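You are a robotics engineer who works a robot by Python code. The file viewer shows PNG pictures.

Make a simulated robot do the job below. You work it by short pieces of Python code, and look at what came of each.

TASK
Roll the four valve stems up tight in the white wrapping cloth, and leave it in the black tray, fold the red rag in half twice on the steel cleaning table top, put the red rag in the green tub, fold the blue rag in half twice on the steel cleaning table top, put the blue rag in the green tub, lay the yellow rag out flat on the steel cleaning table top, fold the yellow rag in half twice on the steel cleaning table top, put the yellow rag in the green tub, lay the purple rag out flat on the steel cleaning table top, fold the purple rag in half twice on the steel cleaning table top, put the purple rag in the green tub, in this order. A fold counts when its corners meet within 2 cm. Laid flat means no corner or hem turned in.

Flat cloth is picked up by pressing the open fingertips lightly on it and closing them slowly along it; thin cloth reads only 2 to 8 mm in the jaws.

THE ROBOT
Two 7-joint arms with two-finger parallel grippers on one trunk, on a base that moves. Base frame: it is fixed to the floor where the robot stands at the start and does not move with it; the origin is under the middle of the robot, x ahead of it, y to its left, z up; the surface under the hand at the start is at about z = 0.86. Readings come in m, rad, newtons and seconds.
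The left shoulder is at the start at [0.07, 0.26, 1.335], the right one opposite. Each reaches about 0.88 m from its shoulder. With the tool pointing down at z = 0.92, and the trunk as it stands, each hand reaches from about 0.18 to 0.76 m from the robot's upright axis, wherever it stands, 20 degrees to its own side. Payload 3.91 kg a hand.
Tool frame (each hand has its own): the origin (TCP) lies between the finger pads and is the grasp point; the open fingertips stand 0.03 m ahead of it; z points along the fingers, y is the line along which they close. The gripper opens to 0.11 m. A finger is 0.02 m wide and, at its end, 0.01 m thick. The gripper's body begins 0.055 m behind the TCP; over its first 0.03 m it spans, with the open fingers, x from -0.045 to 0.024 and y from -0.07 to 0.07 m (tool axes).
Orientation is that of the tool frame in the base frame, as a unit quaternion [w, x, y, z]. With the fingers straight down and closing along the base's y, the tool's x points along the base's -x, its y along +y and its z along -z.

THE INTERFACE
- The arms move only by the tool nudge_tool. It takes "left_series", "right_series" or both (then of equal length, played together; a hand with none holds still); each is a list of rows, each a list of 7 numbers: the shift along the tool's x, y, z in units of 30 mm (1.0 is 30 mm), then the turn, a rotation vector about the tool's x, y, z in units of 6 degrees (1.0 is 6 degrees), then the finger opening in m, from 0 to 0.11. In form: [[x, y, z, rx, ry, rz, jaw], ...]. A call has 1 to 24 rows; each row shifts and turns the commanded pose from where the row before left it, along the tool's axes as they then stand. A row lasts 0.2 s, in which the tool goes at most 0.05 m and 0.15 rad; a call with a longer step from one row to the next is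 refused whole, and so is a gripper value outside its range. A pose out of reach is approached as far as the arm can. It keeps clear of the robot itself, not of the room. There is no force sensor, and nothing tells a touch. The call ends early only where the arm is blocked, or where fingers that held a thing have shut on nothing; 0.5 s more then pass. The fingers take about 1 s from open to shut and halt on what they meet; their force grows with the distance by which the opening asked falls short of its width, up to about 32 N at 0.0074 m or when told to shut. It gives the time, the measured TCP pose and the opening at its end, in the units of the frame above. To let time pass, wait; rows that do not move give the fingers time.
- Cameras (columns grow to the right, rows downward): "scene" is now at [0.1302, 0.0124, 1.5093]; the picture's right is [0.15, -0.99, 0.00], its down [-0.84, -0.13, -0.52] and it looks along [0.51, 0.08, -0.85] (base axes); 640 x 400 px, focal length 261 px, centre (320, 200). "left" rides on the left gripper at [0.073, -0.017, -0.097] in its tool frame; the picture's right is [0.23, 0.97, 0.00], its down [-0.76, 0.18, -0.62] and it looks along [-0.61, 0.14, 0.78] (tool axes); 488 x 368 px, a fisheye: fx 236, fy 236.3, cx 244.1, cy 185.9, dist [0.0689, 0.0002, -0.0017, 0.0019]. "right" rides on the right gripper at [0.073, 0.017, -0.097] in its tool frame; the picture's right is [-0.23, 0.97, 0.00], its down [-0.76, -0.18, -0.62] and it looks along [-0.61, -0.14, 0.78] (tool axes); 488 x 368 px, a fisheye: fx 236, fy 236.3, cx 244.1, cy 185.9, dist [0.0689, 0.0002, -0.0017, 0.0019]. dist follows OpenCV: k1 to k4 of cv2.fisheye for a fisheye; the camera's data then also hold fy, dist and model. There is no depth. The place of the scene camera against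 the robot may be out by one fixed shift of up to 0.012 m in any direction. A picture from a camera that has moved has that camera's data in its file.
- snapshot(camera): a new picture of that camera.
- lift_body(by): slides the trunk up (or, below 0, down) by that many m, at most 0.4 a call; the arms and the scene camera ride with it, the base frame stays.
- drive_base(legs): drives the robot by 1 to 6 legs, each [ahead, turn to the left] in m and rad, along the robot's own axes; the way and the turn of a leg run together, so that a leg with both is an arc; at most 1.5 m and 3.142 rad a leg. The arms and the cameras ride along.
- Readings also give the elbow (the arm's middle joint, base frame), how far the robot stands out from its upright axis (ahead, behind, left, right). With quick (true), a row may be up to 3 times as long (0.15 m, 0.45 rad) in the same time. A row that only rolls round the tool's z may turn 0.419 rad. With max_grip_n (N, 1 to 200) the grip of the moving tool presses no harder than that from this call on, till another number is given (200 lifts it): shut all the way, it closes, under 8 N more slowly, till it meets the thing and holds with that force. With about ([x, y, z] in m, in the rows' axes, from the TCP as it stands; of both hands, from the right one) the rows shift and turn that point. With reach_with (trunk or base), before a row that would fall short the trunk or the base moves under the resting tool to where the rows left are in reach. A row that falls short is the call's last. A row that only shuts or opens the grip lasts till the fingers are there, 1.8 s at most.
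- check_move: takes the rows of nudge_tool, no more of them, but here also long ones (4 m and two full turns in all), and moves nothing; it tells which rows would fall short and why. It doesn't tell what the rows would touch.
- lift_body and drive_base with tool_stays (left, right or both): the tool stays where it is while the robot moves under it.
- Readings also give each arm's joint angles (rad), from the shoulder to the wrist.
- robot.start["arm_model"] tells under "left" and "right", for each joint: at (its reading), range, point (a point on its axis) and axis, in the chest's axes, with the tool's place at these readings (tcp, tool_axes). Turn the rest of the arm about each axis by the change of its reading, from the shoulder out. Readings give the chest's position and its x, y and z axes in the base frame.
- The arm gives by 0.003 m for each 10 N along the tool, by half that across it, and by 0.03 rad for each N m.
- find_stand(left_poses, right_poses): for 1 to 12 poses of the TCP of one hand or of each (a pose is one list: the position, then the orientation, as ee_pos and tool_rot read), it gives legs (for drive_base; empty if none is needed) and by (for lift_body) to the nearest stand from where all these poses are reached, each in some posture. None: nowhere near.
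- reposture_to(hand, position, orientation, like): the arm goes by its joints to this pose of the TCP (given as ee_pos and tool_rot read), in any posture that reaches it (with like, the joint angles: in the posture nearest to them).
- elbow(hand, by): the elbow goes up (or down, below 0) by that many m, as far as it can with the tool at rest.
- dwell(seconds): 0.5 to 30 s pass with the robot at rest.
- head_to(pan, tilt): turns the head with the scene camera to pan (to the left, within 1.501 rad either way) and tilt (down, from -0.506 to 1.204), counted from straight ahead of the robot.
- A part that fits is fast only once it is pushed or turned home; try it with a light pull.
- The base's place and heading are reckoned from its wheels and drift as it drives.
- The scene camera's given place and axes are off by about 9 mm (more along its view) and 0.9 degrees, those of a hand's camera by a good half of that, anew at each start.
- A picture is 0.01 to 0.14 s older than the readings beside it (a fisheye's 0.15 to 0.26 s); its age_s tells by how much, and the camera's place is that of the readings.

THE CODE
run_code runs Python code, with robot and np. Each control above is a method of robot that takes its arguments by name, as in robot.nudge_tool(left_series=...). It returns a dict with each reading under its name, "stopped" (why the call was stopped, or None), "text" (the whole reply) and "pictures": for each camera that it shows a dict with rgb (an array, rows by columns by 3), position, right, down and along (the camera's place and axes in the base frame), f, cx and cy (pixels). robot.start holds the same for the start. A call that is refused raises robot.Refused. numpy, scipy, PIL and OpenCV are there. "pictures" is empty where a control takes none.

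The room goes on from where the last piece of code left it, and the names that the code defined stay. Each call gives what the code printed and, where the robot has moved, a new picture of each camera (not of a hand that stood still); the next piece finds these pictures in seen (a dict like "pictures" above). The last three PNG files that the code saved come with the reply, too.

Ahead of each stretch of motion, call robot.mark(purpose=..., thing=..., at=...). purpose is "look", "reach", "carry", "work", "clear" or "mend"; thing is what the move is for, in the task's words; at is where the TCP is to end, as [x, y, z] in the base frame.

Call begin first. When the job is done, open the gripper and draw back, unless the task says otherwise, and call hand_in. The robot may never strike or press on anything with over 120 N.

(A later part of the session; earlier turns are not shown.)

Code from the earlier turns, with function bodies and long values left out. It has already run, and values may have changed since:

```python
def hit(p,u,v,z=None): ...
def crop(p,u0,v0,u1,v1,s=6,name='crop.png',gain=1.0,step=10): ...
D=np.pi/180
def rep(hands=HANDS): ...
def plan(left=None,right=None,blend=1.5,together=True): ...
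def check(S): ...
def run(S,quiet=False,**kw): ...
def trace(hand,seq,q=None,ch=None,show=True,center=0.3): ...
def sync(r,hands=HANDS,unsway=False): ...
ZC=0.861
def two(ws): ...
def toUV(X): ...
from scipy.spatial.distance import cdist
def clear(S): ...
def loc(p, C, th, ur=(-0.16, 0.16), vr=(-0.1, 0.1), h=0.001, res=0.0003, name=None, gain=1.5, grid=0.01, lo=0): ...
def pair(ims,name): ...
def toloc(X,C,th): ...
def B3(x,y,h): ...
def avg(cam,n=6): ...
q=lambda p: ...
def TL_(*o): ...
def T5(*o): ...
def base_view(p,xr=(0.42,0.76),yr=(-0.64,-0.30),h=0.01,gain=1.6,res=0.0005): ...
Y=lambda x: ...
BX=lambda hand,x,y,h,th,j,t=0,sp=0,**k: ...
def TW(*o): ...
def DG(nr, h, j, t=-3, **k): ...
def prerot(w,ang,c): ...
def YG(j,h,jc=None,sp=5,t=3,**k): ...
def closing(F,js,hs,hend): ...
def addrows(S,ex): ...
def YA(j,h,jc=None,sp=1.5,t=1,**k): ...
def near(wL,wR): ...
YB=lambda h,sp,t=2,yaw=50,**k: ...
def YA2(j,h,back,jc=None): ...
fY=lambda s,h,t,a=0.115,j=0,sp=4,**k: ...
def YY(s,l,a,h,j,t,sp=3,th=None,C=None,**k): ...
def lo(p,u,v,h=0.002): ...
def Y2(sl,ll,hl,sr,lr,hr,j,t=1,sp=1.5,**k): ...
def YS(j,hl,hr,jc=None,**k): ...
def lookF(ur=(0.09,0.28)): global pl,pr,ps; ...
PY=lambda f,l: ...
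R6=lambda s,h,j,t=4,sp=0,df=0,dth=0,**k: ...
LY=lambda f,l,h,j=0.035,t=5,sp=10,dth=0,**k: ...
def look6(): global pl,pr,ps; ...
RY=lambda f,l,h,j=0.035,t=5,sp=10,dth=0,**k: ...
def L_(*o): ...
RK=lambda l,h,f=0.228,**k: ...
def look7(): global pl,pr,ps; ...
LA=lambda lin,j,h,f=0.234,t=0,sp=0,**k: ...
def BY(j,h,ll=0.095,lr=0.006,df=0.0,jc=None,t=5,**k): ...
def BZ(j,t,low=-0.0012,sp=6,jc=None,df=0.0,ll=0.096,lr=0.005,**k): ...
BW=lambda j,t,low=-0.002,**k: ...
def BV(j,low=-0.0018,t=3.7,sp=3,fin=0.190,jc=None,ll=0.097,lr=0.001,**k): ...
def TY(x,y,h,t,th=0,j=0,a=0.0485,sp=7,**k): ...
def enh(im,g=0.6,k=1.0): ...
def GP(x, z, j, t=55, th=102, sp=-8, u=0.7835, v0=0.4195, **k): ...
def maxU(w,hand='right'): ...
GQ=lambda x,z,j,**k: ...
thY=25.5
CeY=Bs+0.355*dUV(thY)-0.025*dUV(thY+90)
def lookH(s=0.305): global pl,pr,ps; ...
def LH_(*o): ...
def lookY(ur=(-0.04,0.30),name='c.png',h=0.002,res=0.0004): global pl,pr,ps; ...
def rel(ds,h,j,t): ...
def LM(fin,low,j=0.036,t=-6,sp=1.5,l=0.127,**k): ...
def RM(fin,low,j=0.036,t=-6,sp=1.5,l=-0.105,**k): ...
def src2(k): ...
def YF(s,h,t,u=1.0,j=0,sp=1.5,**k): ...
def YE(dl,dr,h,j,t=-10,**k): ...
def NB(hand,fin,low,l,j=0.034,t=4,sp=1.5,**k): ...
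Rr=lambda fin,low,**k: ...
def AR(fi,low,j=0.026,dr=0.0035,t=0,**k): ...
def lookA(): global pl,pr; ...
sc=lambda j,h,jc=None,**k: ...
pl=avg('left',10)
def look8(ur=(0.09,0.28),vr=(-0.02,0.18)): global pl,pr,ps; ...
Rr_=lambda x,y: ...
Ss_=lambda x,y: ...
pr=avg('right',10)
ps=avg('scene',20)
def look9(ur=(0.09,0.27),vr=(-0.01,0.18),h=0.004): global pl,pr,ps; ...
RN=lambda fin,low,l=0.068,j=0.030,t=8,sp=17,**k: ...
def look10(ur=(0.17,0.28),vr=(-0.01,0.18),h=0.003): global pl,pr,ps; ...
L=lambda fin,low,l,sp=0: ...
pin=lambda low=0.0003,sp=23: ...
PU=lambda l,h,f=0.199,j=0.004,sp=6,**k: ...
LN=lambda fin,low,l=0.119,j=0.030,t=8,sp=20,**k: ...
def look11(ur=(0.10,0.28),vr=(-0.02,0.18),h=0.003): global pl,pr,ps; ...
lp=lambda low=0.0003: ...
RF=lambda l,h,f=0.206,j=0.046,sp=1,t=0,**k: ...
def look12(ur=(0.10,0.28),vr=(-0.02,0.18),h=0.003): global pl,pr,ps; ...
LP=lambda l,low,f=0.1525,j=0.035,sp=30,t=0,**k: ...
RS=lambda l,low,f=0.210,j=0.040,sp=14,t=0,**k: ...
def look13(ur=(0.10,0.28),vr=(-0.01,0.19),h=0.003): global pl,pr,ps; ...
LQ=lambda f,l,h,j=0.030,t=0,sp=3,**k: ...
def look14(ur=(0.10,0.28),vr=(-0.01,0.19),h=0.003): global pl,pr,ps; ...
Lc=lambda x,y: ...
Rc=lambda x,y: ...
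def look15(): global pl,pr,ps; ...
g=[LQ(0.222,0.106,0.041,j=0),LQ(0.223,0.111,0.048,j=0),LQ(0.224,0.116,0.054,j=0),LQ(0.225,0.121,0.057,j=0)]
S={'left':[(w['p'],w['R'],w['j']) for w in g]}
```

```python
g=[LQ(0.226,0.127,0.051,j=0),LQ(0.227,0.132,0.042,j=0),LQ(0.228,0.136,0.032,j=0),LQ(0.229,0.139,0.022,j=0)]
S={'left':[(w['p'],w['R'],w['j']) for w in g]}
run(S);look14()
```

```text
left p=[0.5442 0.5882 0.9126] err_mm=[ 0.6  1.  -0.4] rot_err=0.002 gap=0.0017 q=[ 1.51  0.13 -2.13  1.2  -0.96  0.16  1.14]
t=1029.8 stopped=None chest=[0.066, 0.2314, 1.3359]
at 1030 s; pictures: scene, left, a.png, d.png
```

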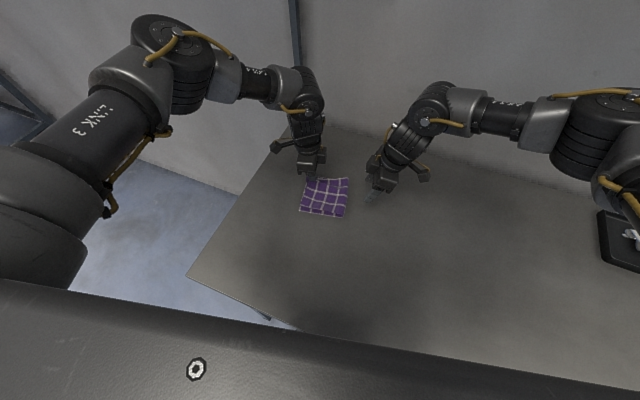

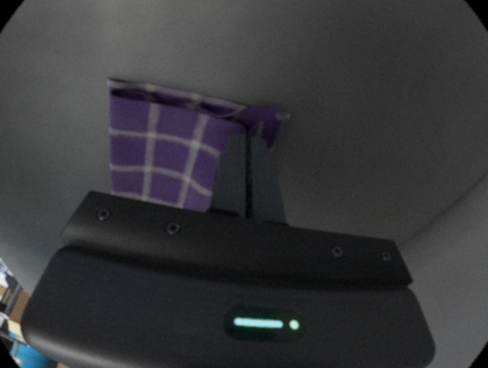

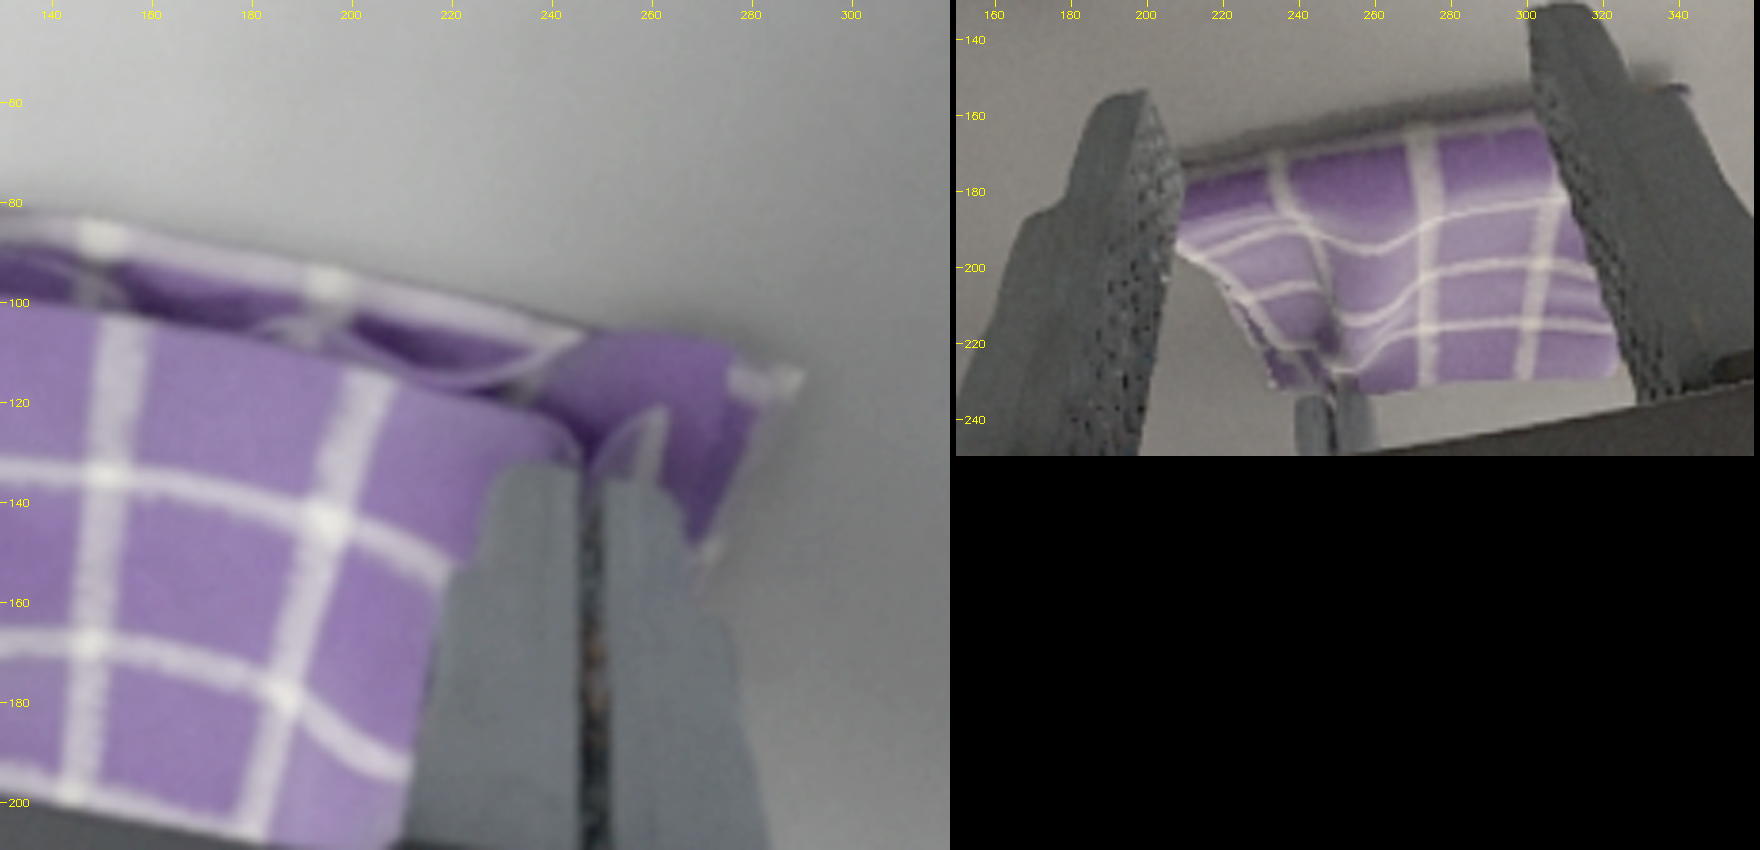

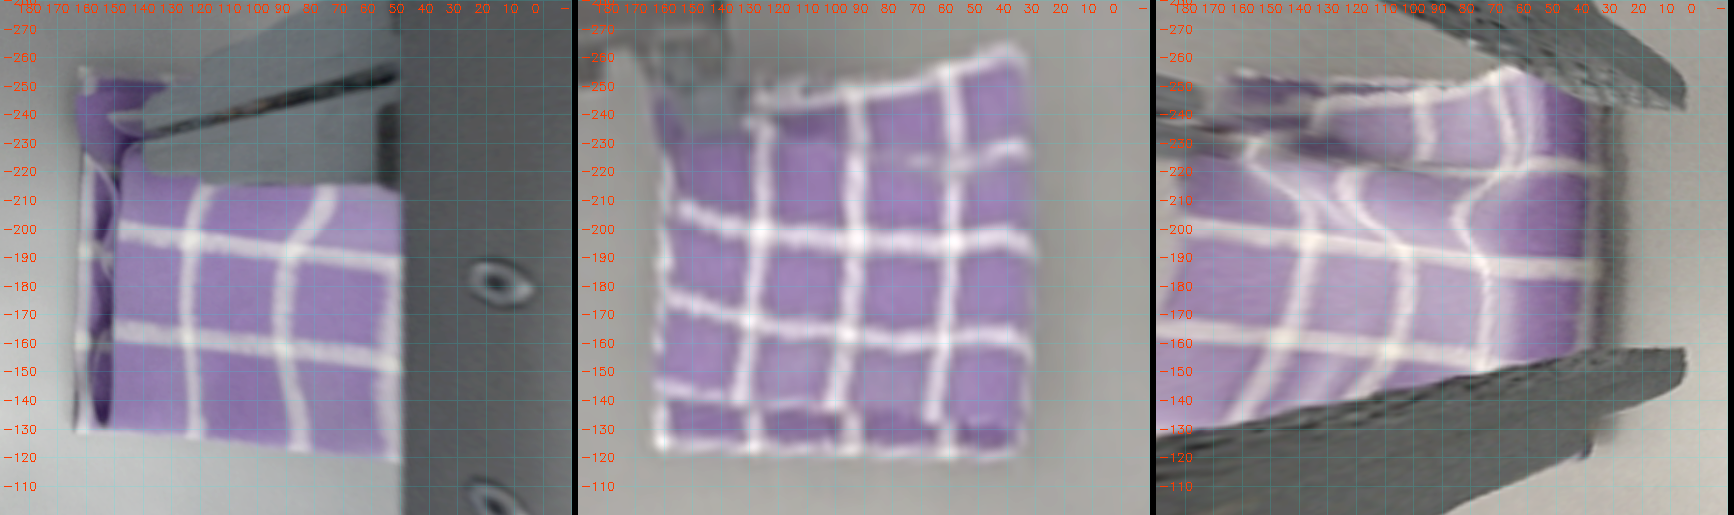

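```python
g=[LQ(0.229,0.140,0.0185,j=0),LQ(0.230,0.140,0.018,j=0.008),LQ(0.232,0.140,0.018,j=0.018),LQ(0.234,0.140,0.019,j=0.028),LQ(0.234,0.140,0.024,j=0.036),LQ(0.230,0.143,0.036,j=0.044),LQ(0.220,0.150,0.048,j=0.054,sp=5),LQ(0.208,0.160,0.055,j=0.066,sp=7)]
S={'left':[(w['p'],w['R'],w['j']) for w in g]}
robot.mark(purpose='clear',thing='purple rag',at=[float(x) for x in g[-1]['p']])
run(S)
def look16(ur=(0.11,0.28),vr=(0.01,0.19),h=0.003):
    global ps,pl,pr
    pr=avg('right',6);ps=avg('scene',12);pl=avg('left',12)
    pair([crop(q(pl),180,95,320,185,s=6.5,name=None,step=10,gain=1.25),crop(q(pr),195,155,325,245,s=6.5,name=None,step=10)],'a.png')
    pair([loc(q(p),CeY,thY,ur=ur,vr=vr,h=h,res=0.00032,gain=1.2) for p in (pl,ps,pr)],'d.png')
look16()
for p in (pl,ps,pr): print(toloc(p['position'],CeY,thY))
```

```text
left p=[0.5154 0.6    0.9461] err_mm=[0.7 1.  0.3] rot_err=0.006 gap=0.0663 q=[ 1.59  0.28 -2.1   1.44 -0.93  0.12  1.19]
t=1031.9 stopped=None chest=[0.0657, 0.2316, 1.3347]
[0.1925 0.2503 0.1794]
[-0.227   0.0397  0.6512]
[ 0.1828 -0.1256  0.1404]
at 1032 s; pictures: scene, left, a.png, d.png
```

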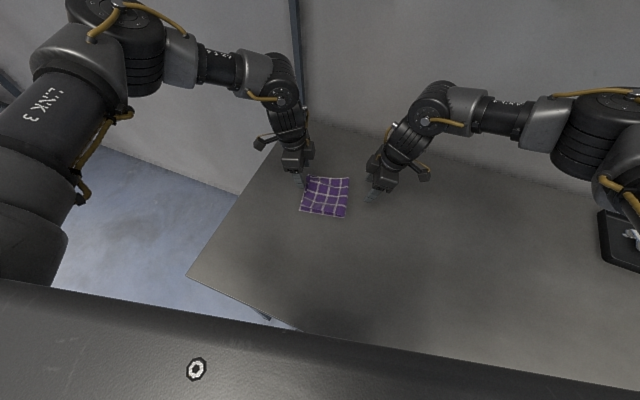

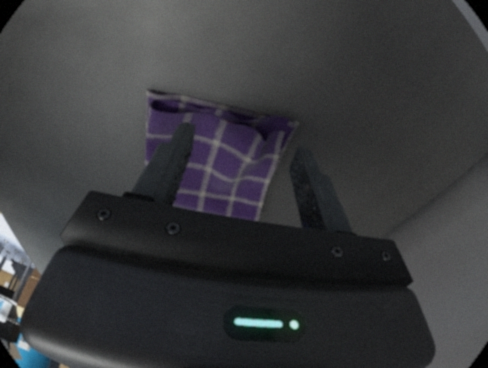

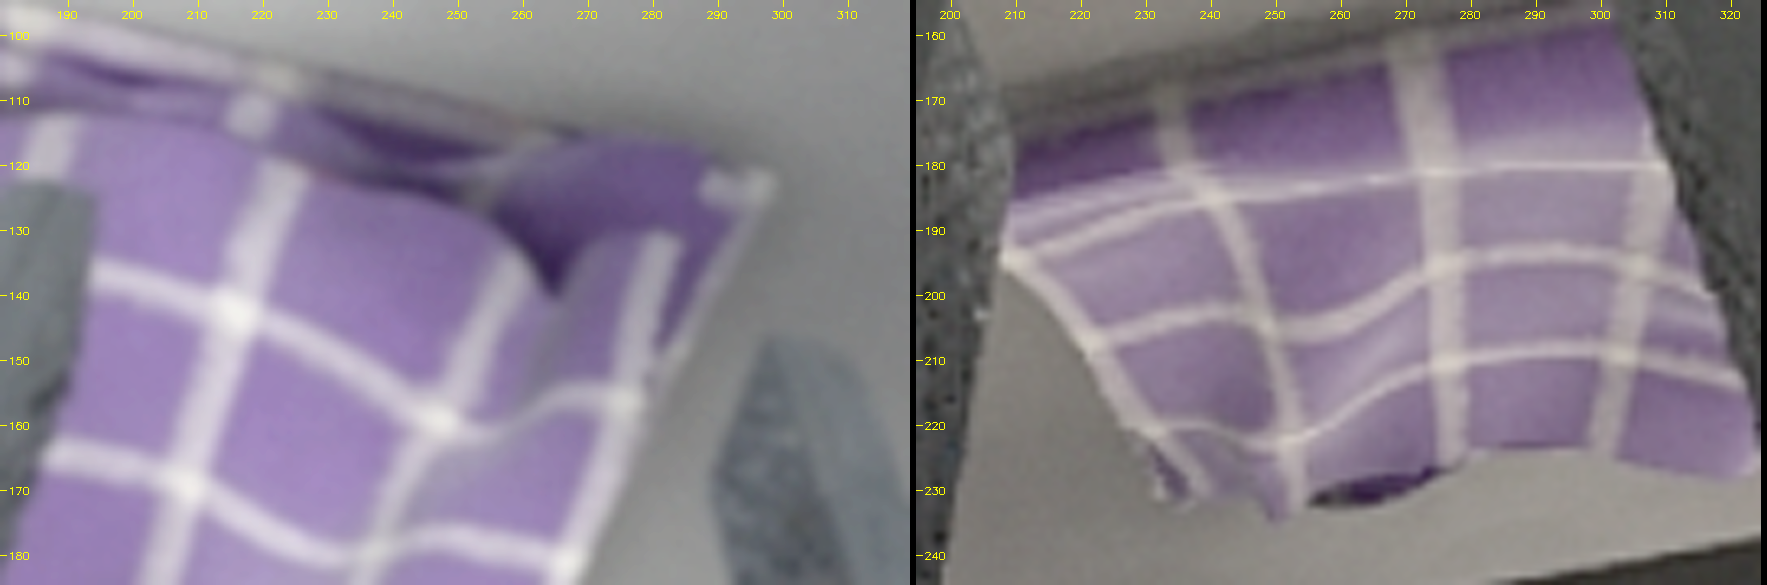

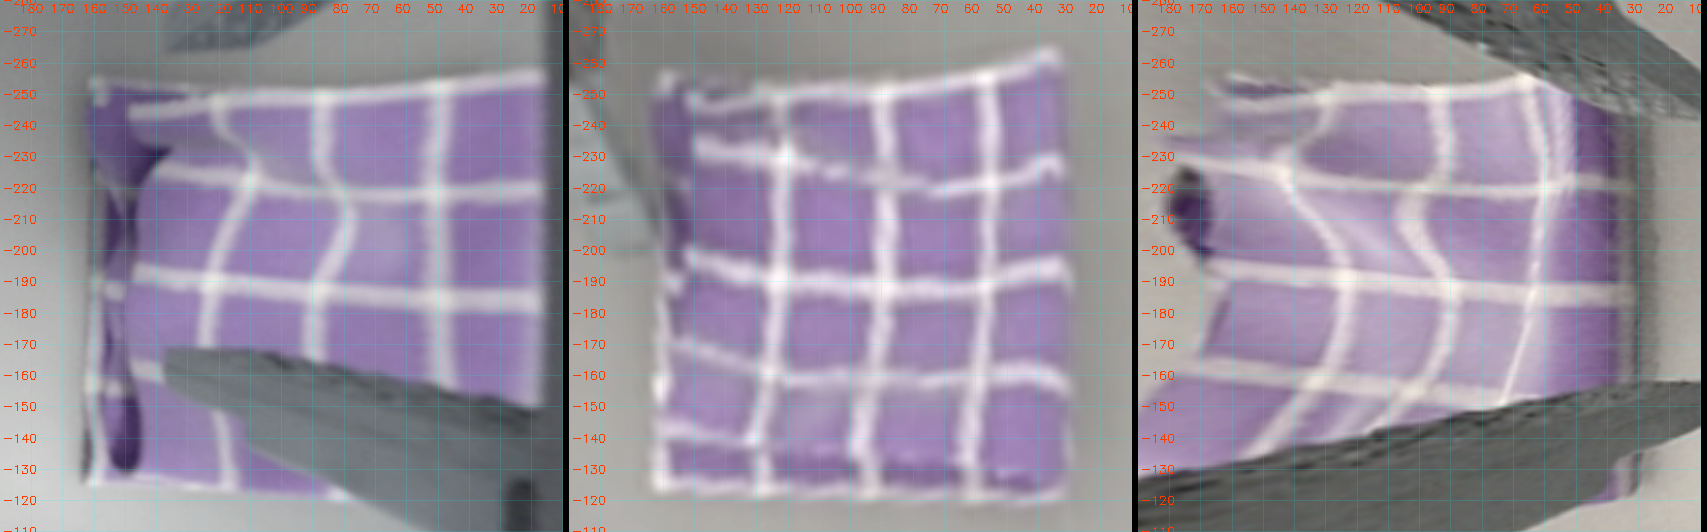

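```python
pl=avg('left',20);pr=avg('right',12);ps=avg('scene',20)
pair([crop(q(pl),265,105,305,145,s=18,name=None,step=5,gain=1.4),crop(q(pr),225,215,255,240,s=22,name=None,step=5,gain=1.1)],'a.png')
pair([crop(q(pl),138,82,178,122,s=16,name=None,step=5,gain=1.2),crop(q(ps),295,170,355,222,s=14,name=None,step=5,gain=1.15)],'b.png')
```

```text
at 1032 s; pictures: a.png, b.png
```

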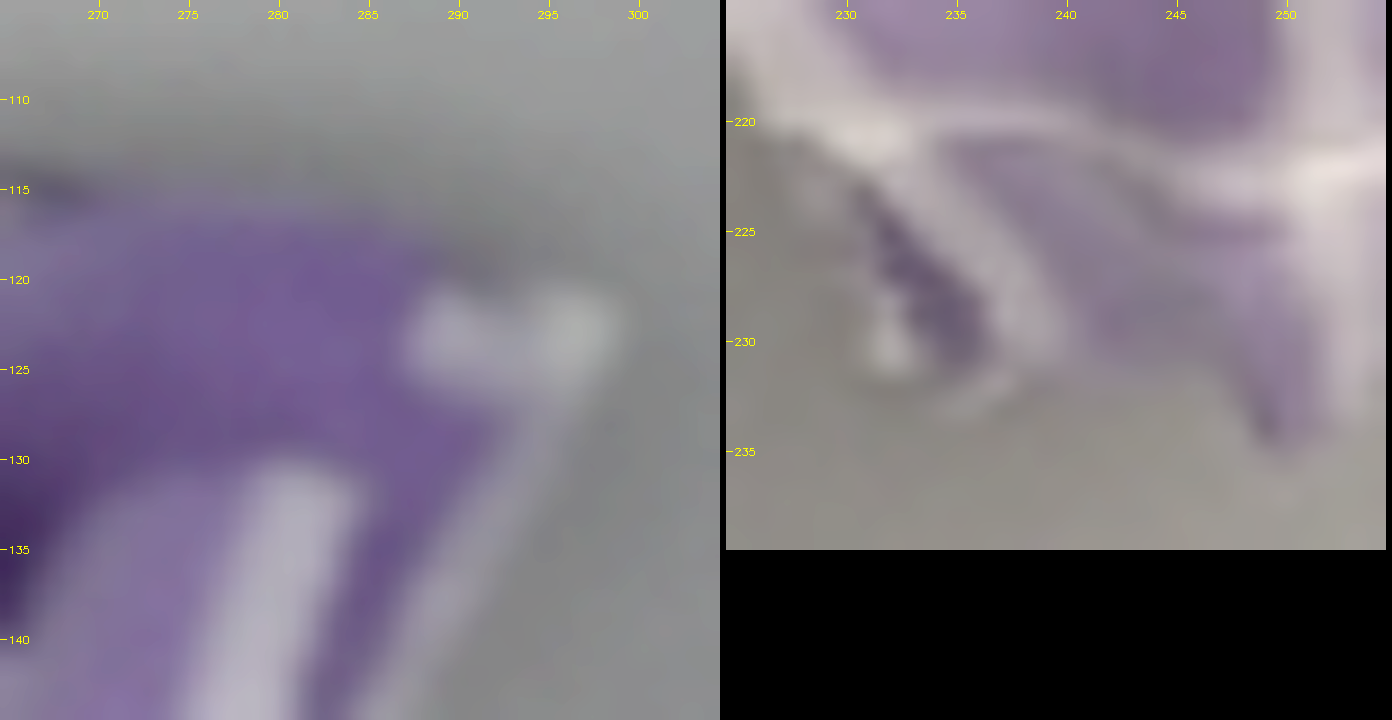

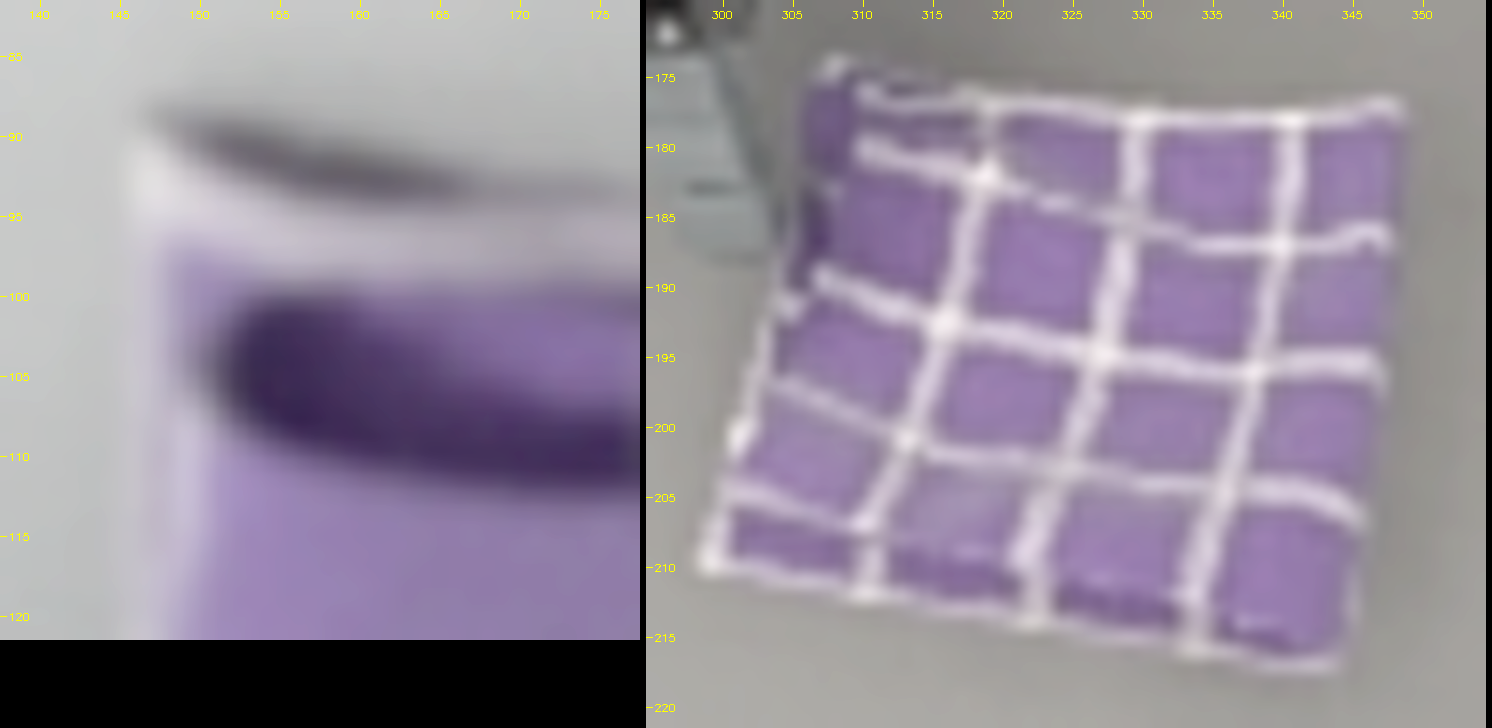

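```python
P={}
P['R1']=L_((pl,284.5,130.5),(pr,237.3,231.3));print('R1',P['R1'],L_((pl,284.5,130.5),(ps,309.6,175.6)))
P['L1']=L_((pl,299,120.7),(pr,231.3,231.3));print('L1',P['L1'],lo(pl,299,120.7))
P['L2']=L_((pl,293.5,123),(pr,234.3,233.3));print('L2',P['L2'])
print('R2',[lo(pl,288.5,117.5,h=h) for h in (0.004,0.007,0.010)])
print('near upper',L_((pl,150,105),(ps,300.3,204.7)),'near lower',L_((pl,146,91),(ps,298.8,209.7)))
print('ripple apex',L_((pl,264.5,140),(pr,249.8,235)))
C=np.array([P['R1'][0],P['L1'][0],P['L2'][0],lo(pl,288.5,117.5,h=0.007)]);print(np.round(cdist(C,C),1))
```

```text
R1 (array([245.8, 152.4,   7.9]), [0.001, 0.001]) (array([245.2, 152.3,   8.1]), [0.0006, 0.0006])
L1 (array([256.4, 161.8,   2. ]), [0.001, 0.001]) [255.4 162.    2. ]
L2 (array([251.6, 160.5,   6.2]), [0.0014, 0.0014])
R2 [array([245. , 163.5,   4. ]), array([244.1, 165. ,   7. ]), array([243.2, 166.5,  10. ])]
near upper (array([133.7, 157.8,  18.1]), [0.0001, 0.0001]) near lower (array([125. , 161.6,   3.4]), [0.0002, 0.0002])
ripple apex (array([228.9, 146. ,  19. ]), [0.0004, 0.0004])
[[ 0.  15.3 10.1 12.7]
 [15.3  0.   6.5 13.7]
 [10.1  6.5  0.   8.8]
 [12.7 13.7  8.8  0. ]]
at 1032 s; pictures: none, as the robot has not moved
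```

```python
def BV(j,low=-0.0018,t=3.7,sp=3,fin=0.1725,jc=None,ll=0.143,lr=0.047,**k):
    jj=j if jc is None else jc;h=low+(j/2+0.007)*np.sin(t*D)+0.01*np.sin(sp*D)
    return (LY(fin+0.002-j/2,ll,h+0.0003,jj,t=t,sp=sp,**k),RY(fin-j/2,lr,h,jj,t=t,sp=sp,**k))
ws=[BV(0.060,0.036,sp=5,fin=0.177,ll=0.146,lr=0.040,v=0.025),BV(0.058,0.020,v=0.012),BV(0.058,0.010,v=0.008)]
S=plan(**two(ws));print(len(S['left']),clear(S),check(S)[:60])
for h in S:
    t_=trace(h,S[h],show=False);print(h,t_[:,:7].min(0).round(2),t_[:,:7].max(0).round(2),t_[:,7:].max(0).round(3))
assert clear(S).min()>0.011 and 'every' in check(S)
robot.mark(purpose='reach',thing='purple rag',at=[float(x) for x in BV(0.058)[0]['p']])
run(S)
pl=avg('left',6);pr=avg('right',4)
pair([loc(q(pl),CeY,thY,ur=(0.09,0.27),vr=(0.09,0.19),h=0.003,res=0.00022,gain=1.1),loc(q(pr),CeY,thY,ur=(0.09,0.27),vr=(0.0,0.10),h=0.003,res=0.00022,gain=1.1)],'d.png')
print(toloc(np.array([0.066,0.2314,ZC]),CeY,thY))
```

```text
8 [0.119 0.094 0.067 0.041 0.024 0.017 0.015 0.015] every row is in reach
left [ 1.43  0.28 -1.98  1.45 -1.08 -0.21  1.16] [ 1.53  0.32 -1.95  1.68 -1.03  0.05  1.34] [0.12 0.  ]
right [ 1.4  -0.07 -1.94  1.35 -1.13 -0.15  1.17] [ 1.45  0.22 -1.83  1.44 -1.01 -0.01  1.45] [0.09 0.  ]
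left p=[0.4659 0.5551 0.9042] err_mm=[1.2 1.  0.2] rot_err=0.005 gap=0.0575 q=[ 1.51  0.25 -2.11  1.65 -0.95 -0.15  1.37]
right p=[0.5055 0.4638 0.9024] err_mm=[-0.1  0.1 -1.3] rot_err=0.002 gap=0.0588 q=[ 1.36 -0.06 -1.88  1.34 -1.17 -0.19  1.39]
t=1033.9 stopped=None chest=[0.0659, 0.2314, 1.3351]
[-0.3552  0.025   0.    ]
at 1034 s; pictures: scene, right, left, d.png
```

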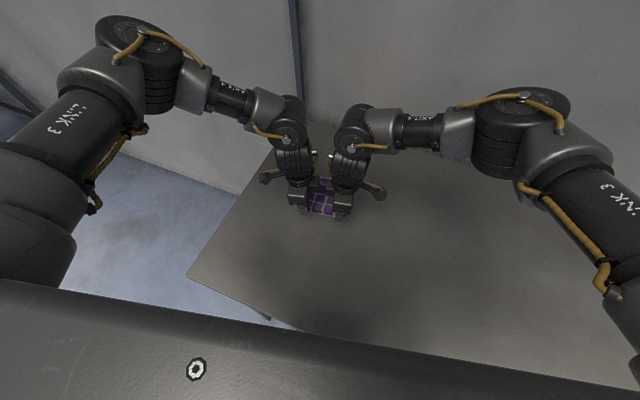

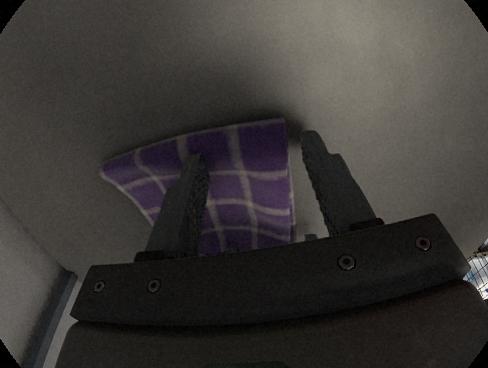

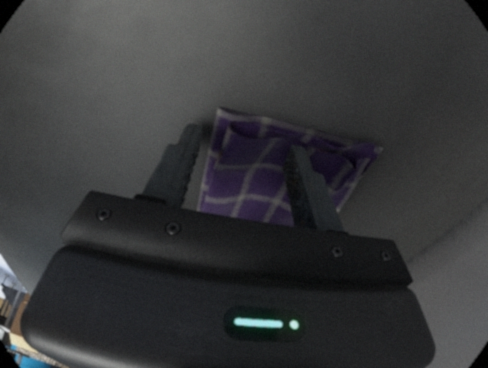

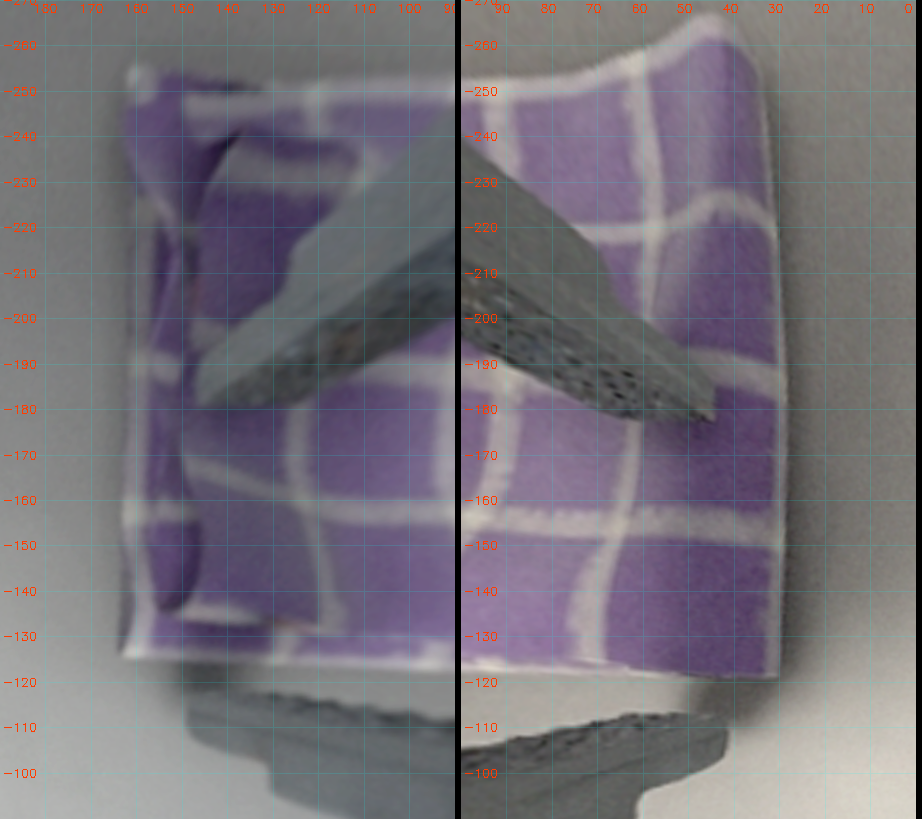

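```python
def BV(j,low=-0.0018,t=3.7,sp=3,fin=0.1725,jc=None,ll=0.1415,lr=0.0465,**k):
    jj=j if jc is None else jc;h=low+(j/2+0.007)*np.sin(t*D)+0.01*np.sin(sp*D)
    return (LY(fin+0.003-j/2,ll,h,jj,t=t,sp=sp,**k),RY(fin-j/2,lr,h+0.0003,jj,t=t,sp=sp,**k))
S={'left':[],'right':[]}
addrows(S,[BV(0.058,0.003),BV(0.058,-0.001),BV(0.054),BV(0.050),BV(0.046),BV(0.042),BV(0.038,t=3.9),BV(0.034,t=4.3),BV(0.030,t=4.8)])
print(clear(S).min(),check(S)[:60]);assert clear(S).min()>0.011
run(S)
pl=avg('left',5);pr=avg('right',4)
pair([crop(q(pl),190,95,360,210,s=5.5,name=None,gain=1.25),crop(q(pr),150,95,310,215,s=5.3,name=None,gain=1.15)],'a.png')
```

```text
0.014 every row is in reach
left p=[0.4786 0.5591 0.8931] err_mm=[0.2 0.2 1.7] rot_err=0.005 gap=0.0296 q=[ 1.48  0.23 -2.12  1.58 -0.93 -0.16  1.33]
right p=[0.5176 0.4688 0.8928] err_mm=[-0.3 -0.2  1.1] rot_err=0.003 gap=0.0289 q=[ 1.35 -0.06 -1.89  1.27 -1.14 -0.19  1.34]
t=1036.3 stopped=None chest=[0.0647, 0.2307, 1.3351]
at 1036 s; pictures: scene, right, left, a.png
```

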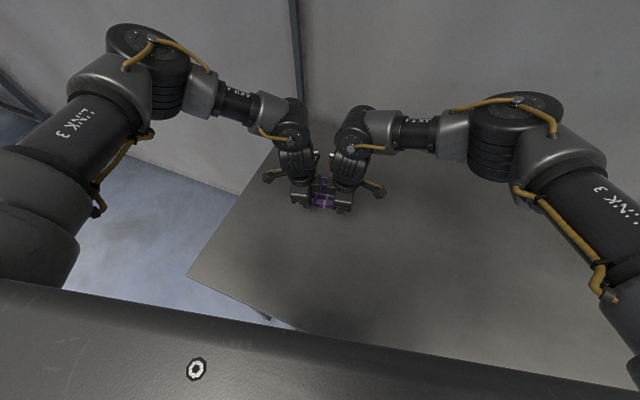

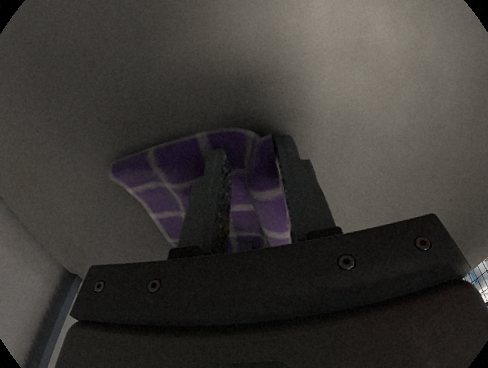

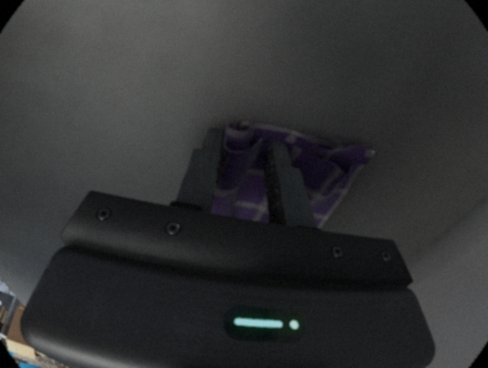

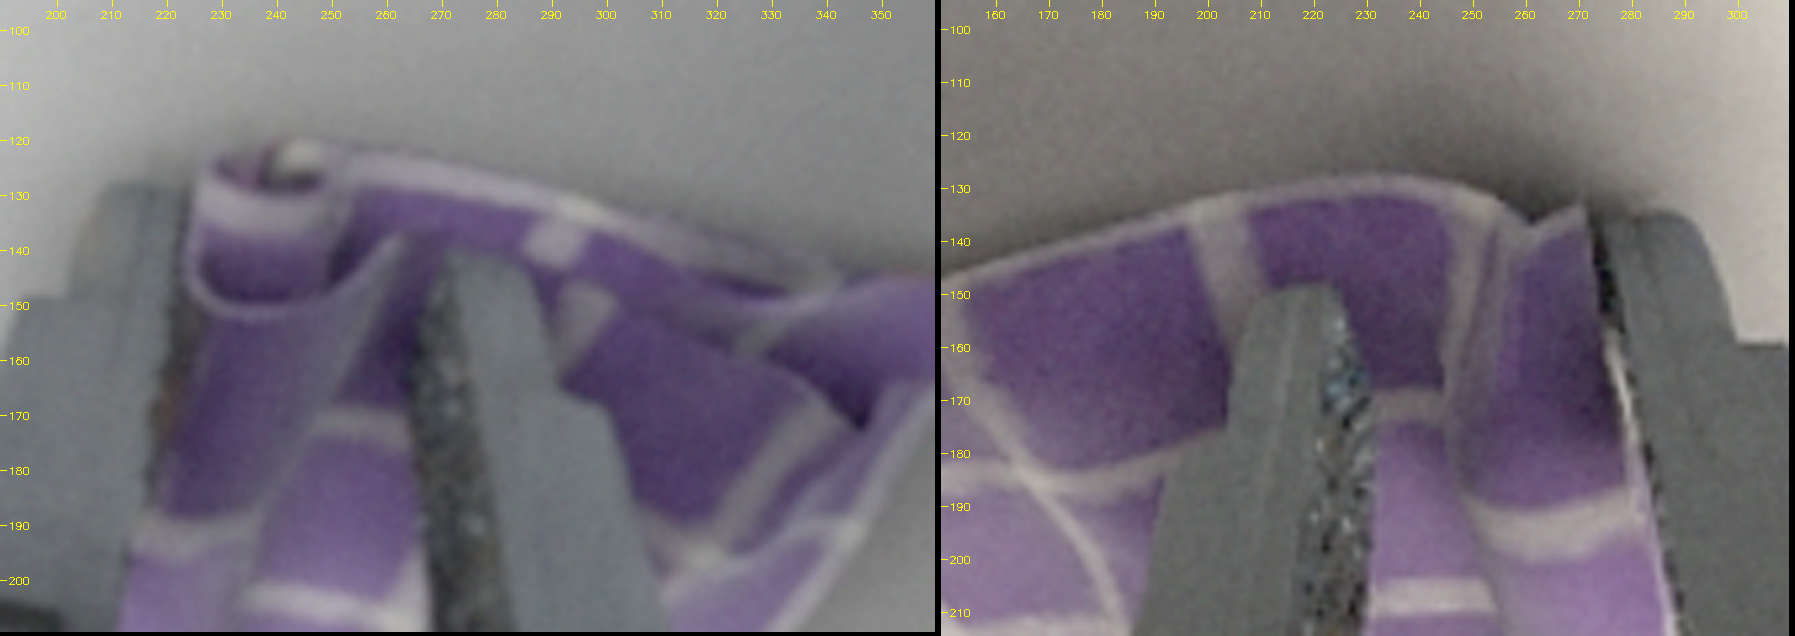

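```python
S={'left':[],'right':[]}
addrows(S,[BV(0.025,t=5),BV(0.020,-0.0014,t=5),BV(0.015,-0.0008,t=5),BV(0.010,0.0,t=5,jc=0),BV(0.010,0.0006,t=5,jc=0),BV(0.010,0.001,t=5,jc=0)])
run(S)
robot.mark(purpose='carry',thing='purple rag',at=[float(x) for x in B3(0.535,-0.45,0.088)])
ws=[BV(0.010,0.012,t=5,jc=0,v=0.008),BV(0.010,0.050,t=8,sp=4,jc=0,fin=0.184,v=0.018)]
S=plan(**two(ws));print(clear(S).min(),check(S)[:60]);run(S)
pl=avg('left',3);pr=avg('right',3)
pair([crop(q(pl),170,60,380,220,s=4.3,name=None,step=20,gain=1.2),crop(q(pr),120,60,330,220,s=4.3,name=None,step=20,gain=1.1)],'a.png')
```

```text
left p=[0.4877 0.5635 0.8942] err_mm=[0.4 0.3 0.8] rot_err=0.004 gap=0.0082 q=[ 1.48  0.22 -2.11  1.54 -0.93 -0.14  1.31]
right p=[0.526  0.4733 0.8934] err_mm=[-0.9 -0.  -0.3] rot_err=0.002 gap=0.0082 q=[ 1.35 -0.07 -1.9   1.23 -1.13 -0.17  1.31]
t=1037.6 stopped=None chest=[0.0653, 0.2311, 1.335]
0.014 every row is in reach
left p=[0.4968 0.5688 0.9431] err_mm=[0.7 0.9 0.1] rot_err=0.001 gap=0.0048 q=[ 1.58  0.26 -2.09  1.65 -0.96 -0.15  1.36]
right p=[0.5362 0.477  0.942 ] err_mm=[ 0.1 -0.1 -1.3] rot_err=0.003 gap=0.0075 q=[ 1.44 -0.04 -1.86  1.35 -1.17 -0.19  1.38]
t=1039.6 stopped=None chest=[0.0657, 0.2314, 1.3357]
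at 1040 s; pictures: scene, right, left, a.png
```

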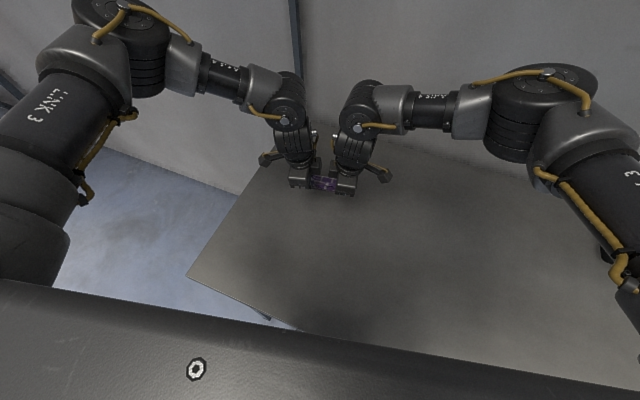

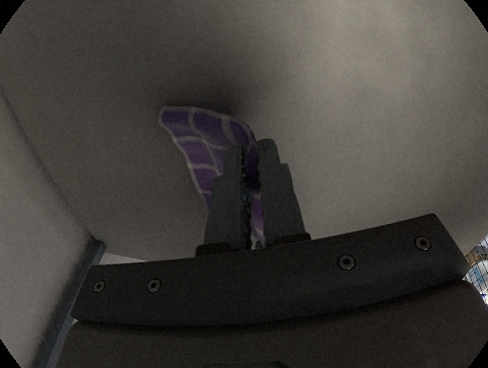

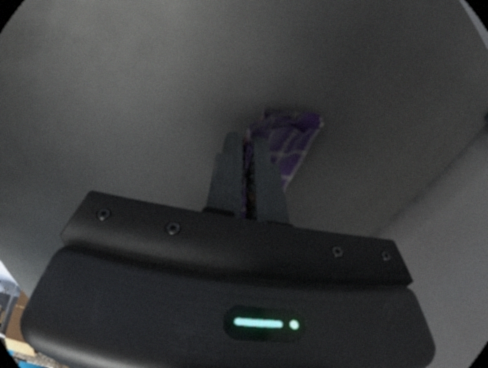

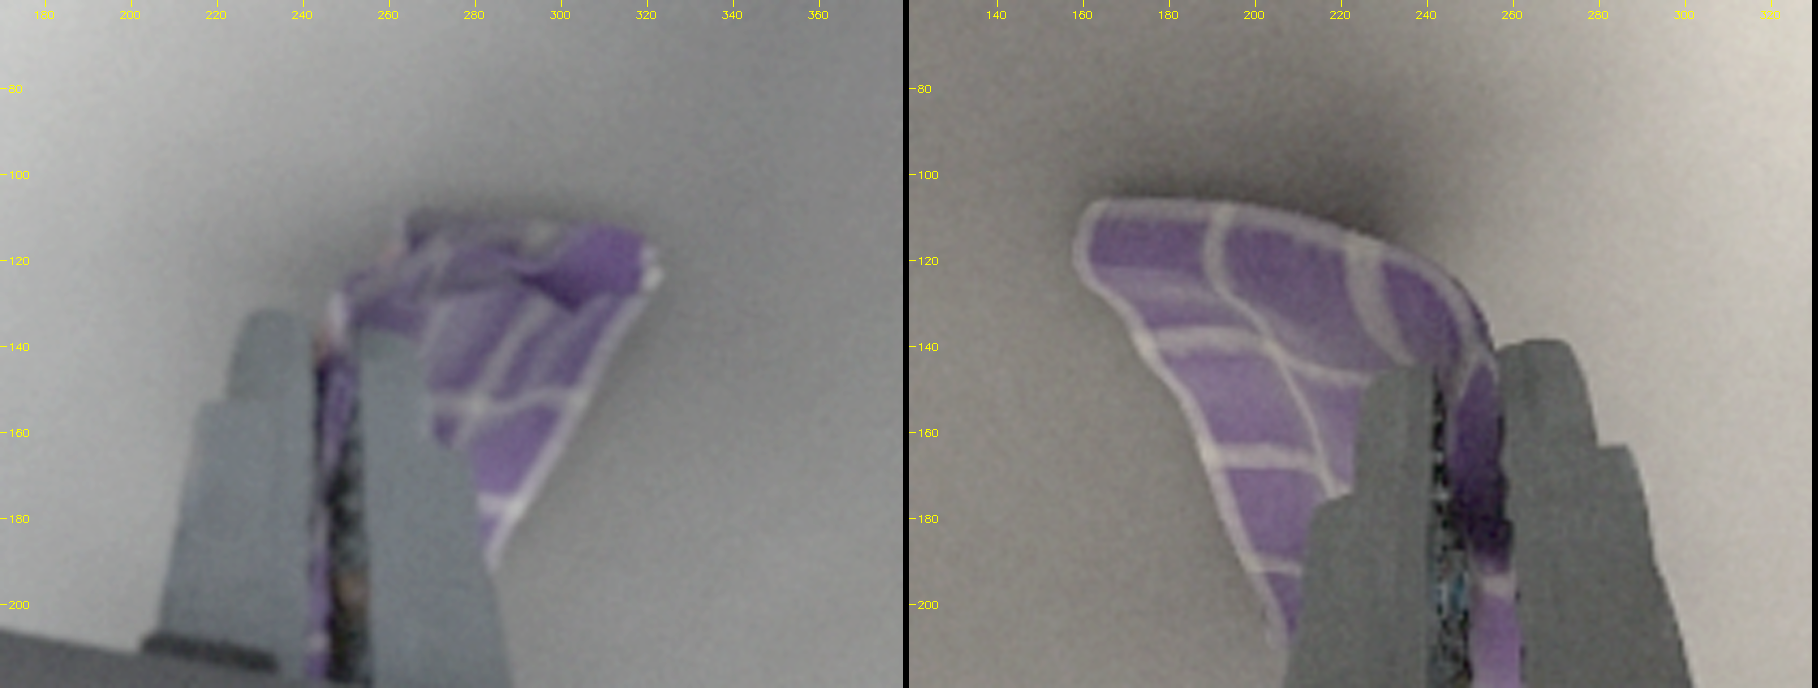

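```python
ws=[BV(0.010,0.10,t=11,sp=5,jc=0,fin=0.205,ll=0.138,lr=0.043,v=0.022),BV(0.010,0.19,t=18,sp=7,jc=0,fin=0.222,ll=0.098,lr=0.002,v=0.032)]
S=plan(**two(ws));print(len(S['left']),clear(S).min(),check(S)[:60]);assert clear(S).min()>0.011 and 'every' in check(S)
run(S)
r=robot.drive_base(legs=[[-0.148,0.0],[0.0,-1.305]]);print(r['stopped'],r['robot x, y, heading'],r['time']);sync(r,unsway=True);rep()
x,y,hh_=r['robot x, y, heading']
for b in (0.26,0.27,0.28,0.29):
    X=np.array([x+b*np.cos(hh_),y+b*np.sin(hh_),ZC]);print(b,X[:2].round(3),toUV(X)[:2].round(3))
ps=avg('scene',3);pl=avg('left',2);pr=avg('right',2)
pair([crop(q(pl),190,60,310,200,s=5,name=None,step=20),crop(q(pr),180,70,300,215,s=5,name=None,step=20)],'a.png')
```

```text
8 0.018 every row is in reach
left p=[0.5445 0.5452 1.0844] err_mm=[0.6 0.9 0.2] rot_err=0.004 gap=0.0048 q=[ 1.83  0.24 -1.97  1.76 -1.05 -0.12  1.49]
right p=[0.5864 0.4505 1.0831] err_mm=[ 0.8  0.8 -1.4] rot_err=0.003 gap=0.0071 q=[ 1.72  0.15 -1.8   1.66 -1.21 -0.18  1.5 ]
t=1041.7 stopped=None chest=[0.0661, 0.2318, 1.3352]
None [-0.0657, 0.1651, -0.818] 1046.4
left p=[ 0.378  -0.1946  1.0844] err_mm=[ 0.7  0.4 -0.1] rot_err=0.001 gap=0.0048 q=[ 1.83  0.24 -1.97  1.76 -1.05 -0.12  1.48]
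right p=[ 0.3    -0.2629  1.0833] err_mm=[ 0.7  0.4 -0.1] rot_err=0.001 gap=0.0065 q=[ 1.72  0.15 -1.8   1.66 -1.21 -0.18  1.5 ]
t=1046.4 stopped=None chest=[-0.0654, 0.1669, 1.3352]
0.26 [ 0.112 -0.025] [ 0.104 -0.047]
0.27 [ 0.119 -0.032] [ 0.11  -0.056]
0.28 [ 0.126 -0.039] [ 0.115 -0.065]
0.29 [ 0.133 -0.047] [ 0.12  -0.073]
at 1046 s; pictures: scene, right, left, a.png
```

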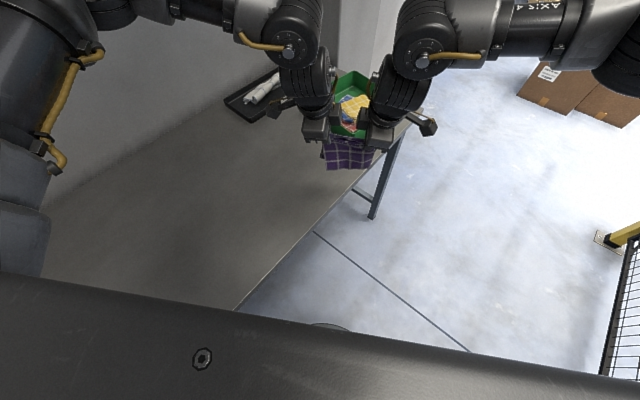

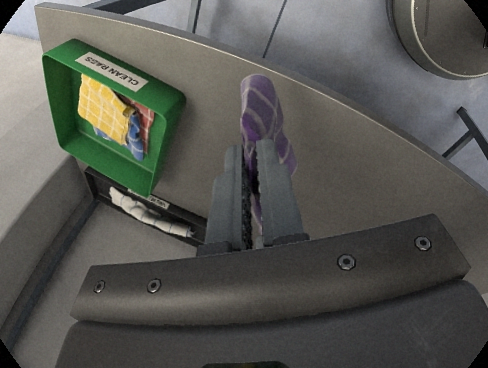

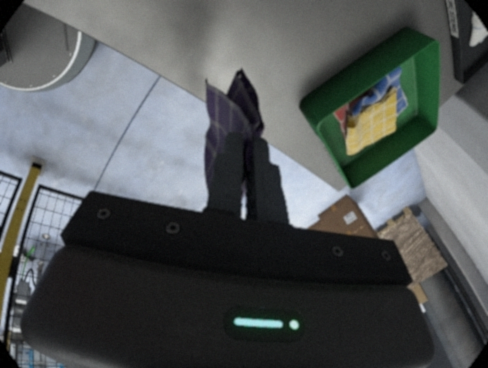

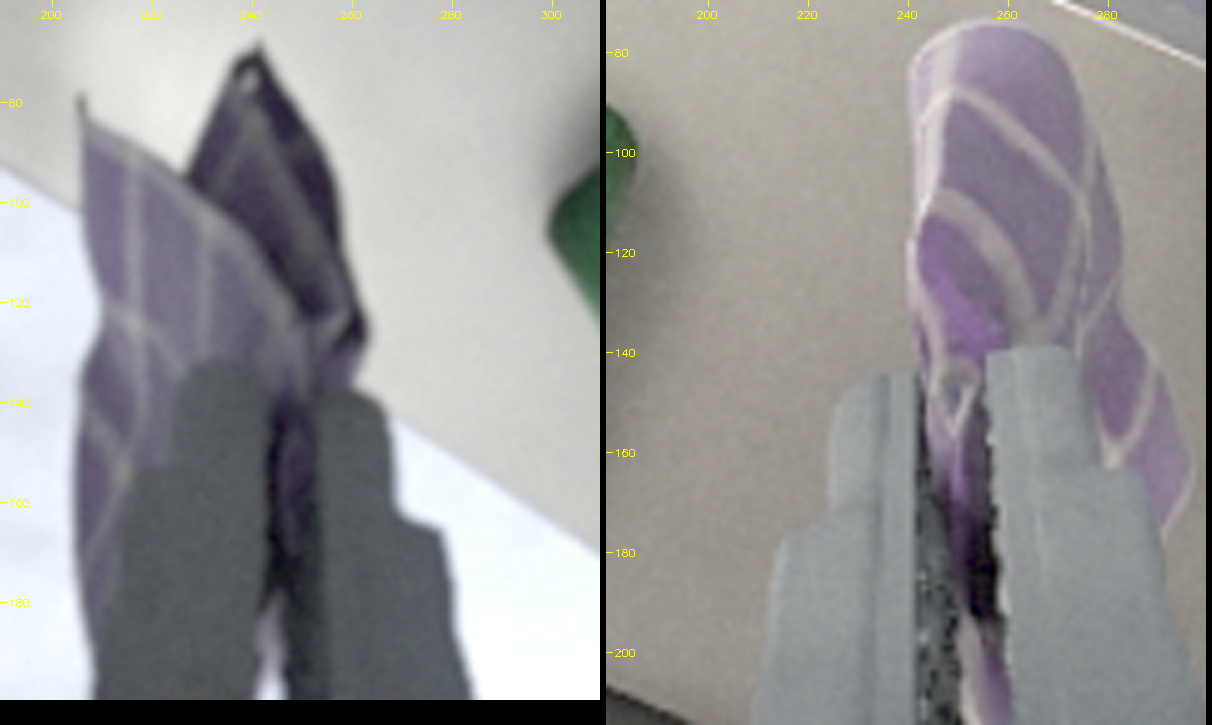

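```python
pair([base_view(q(p),xr=(0.30,0.76),yr=(-0.66,-0.28),h=hh2,gain=0.9,res=0.0007) for p,hh2 in((pr,0.03),(pl,0.03),(pr,0.0))],'a.png')
for u,v in ((160,45),(260,75),(380,130),(470,185)): print(toUV(hit(pr,u,v,ZC)).round(3))
```

```text
[ 0.299 -0.503  0.   ]
[ 0.29  -0.352  0.   ]
[ 0.283 -0.168  0.   ]
[0.275 0.044 0.   ]
at 1046 s; pictures: a.png
```

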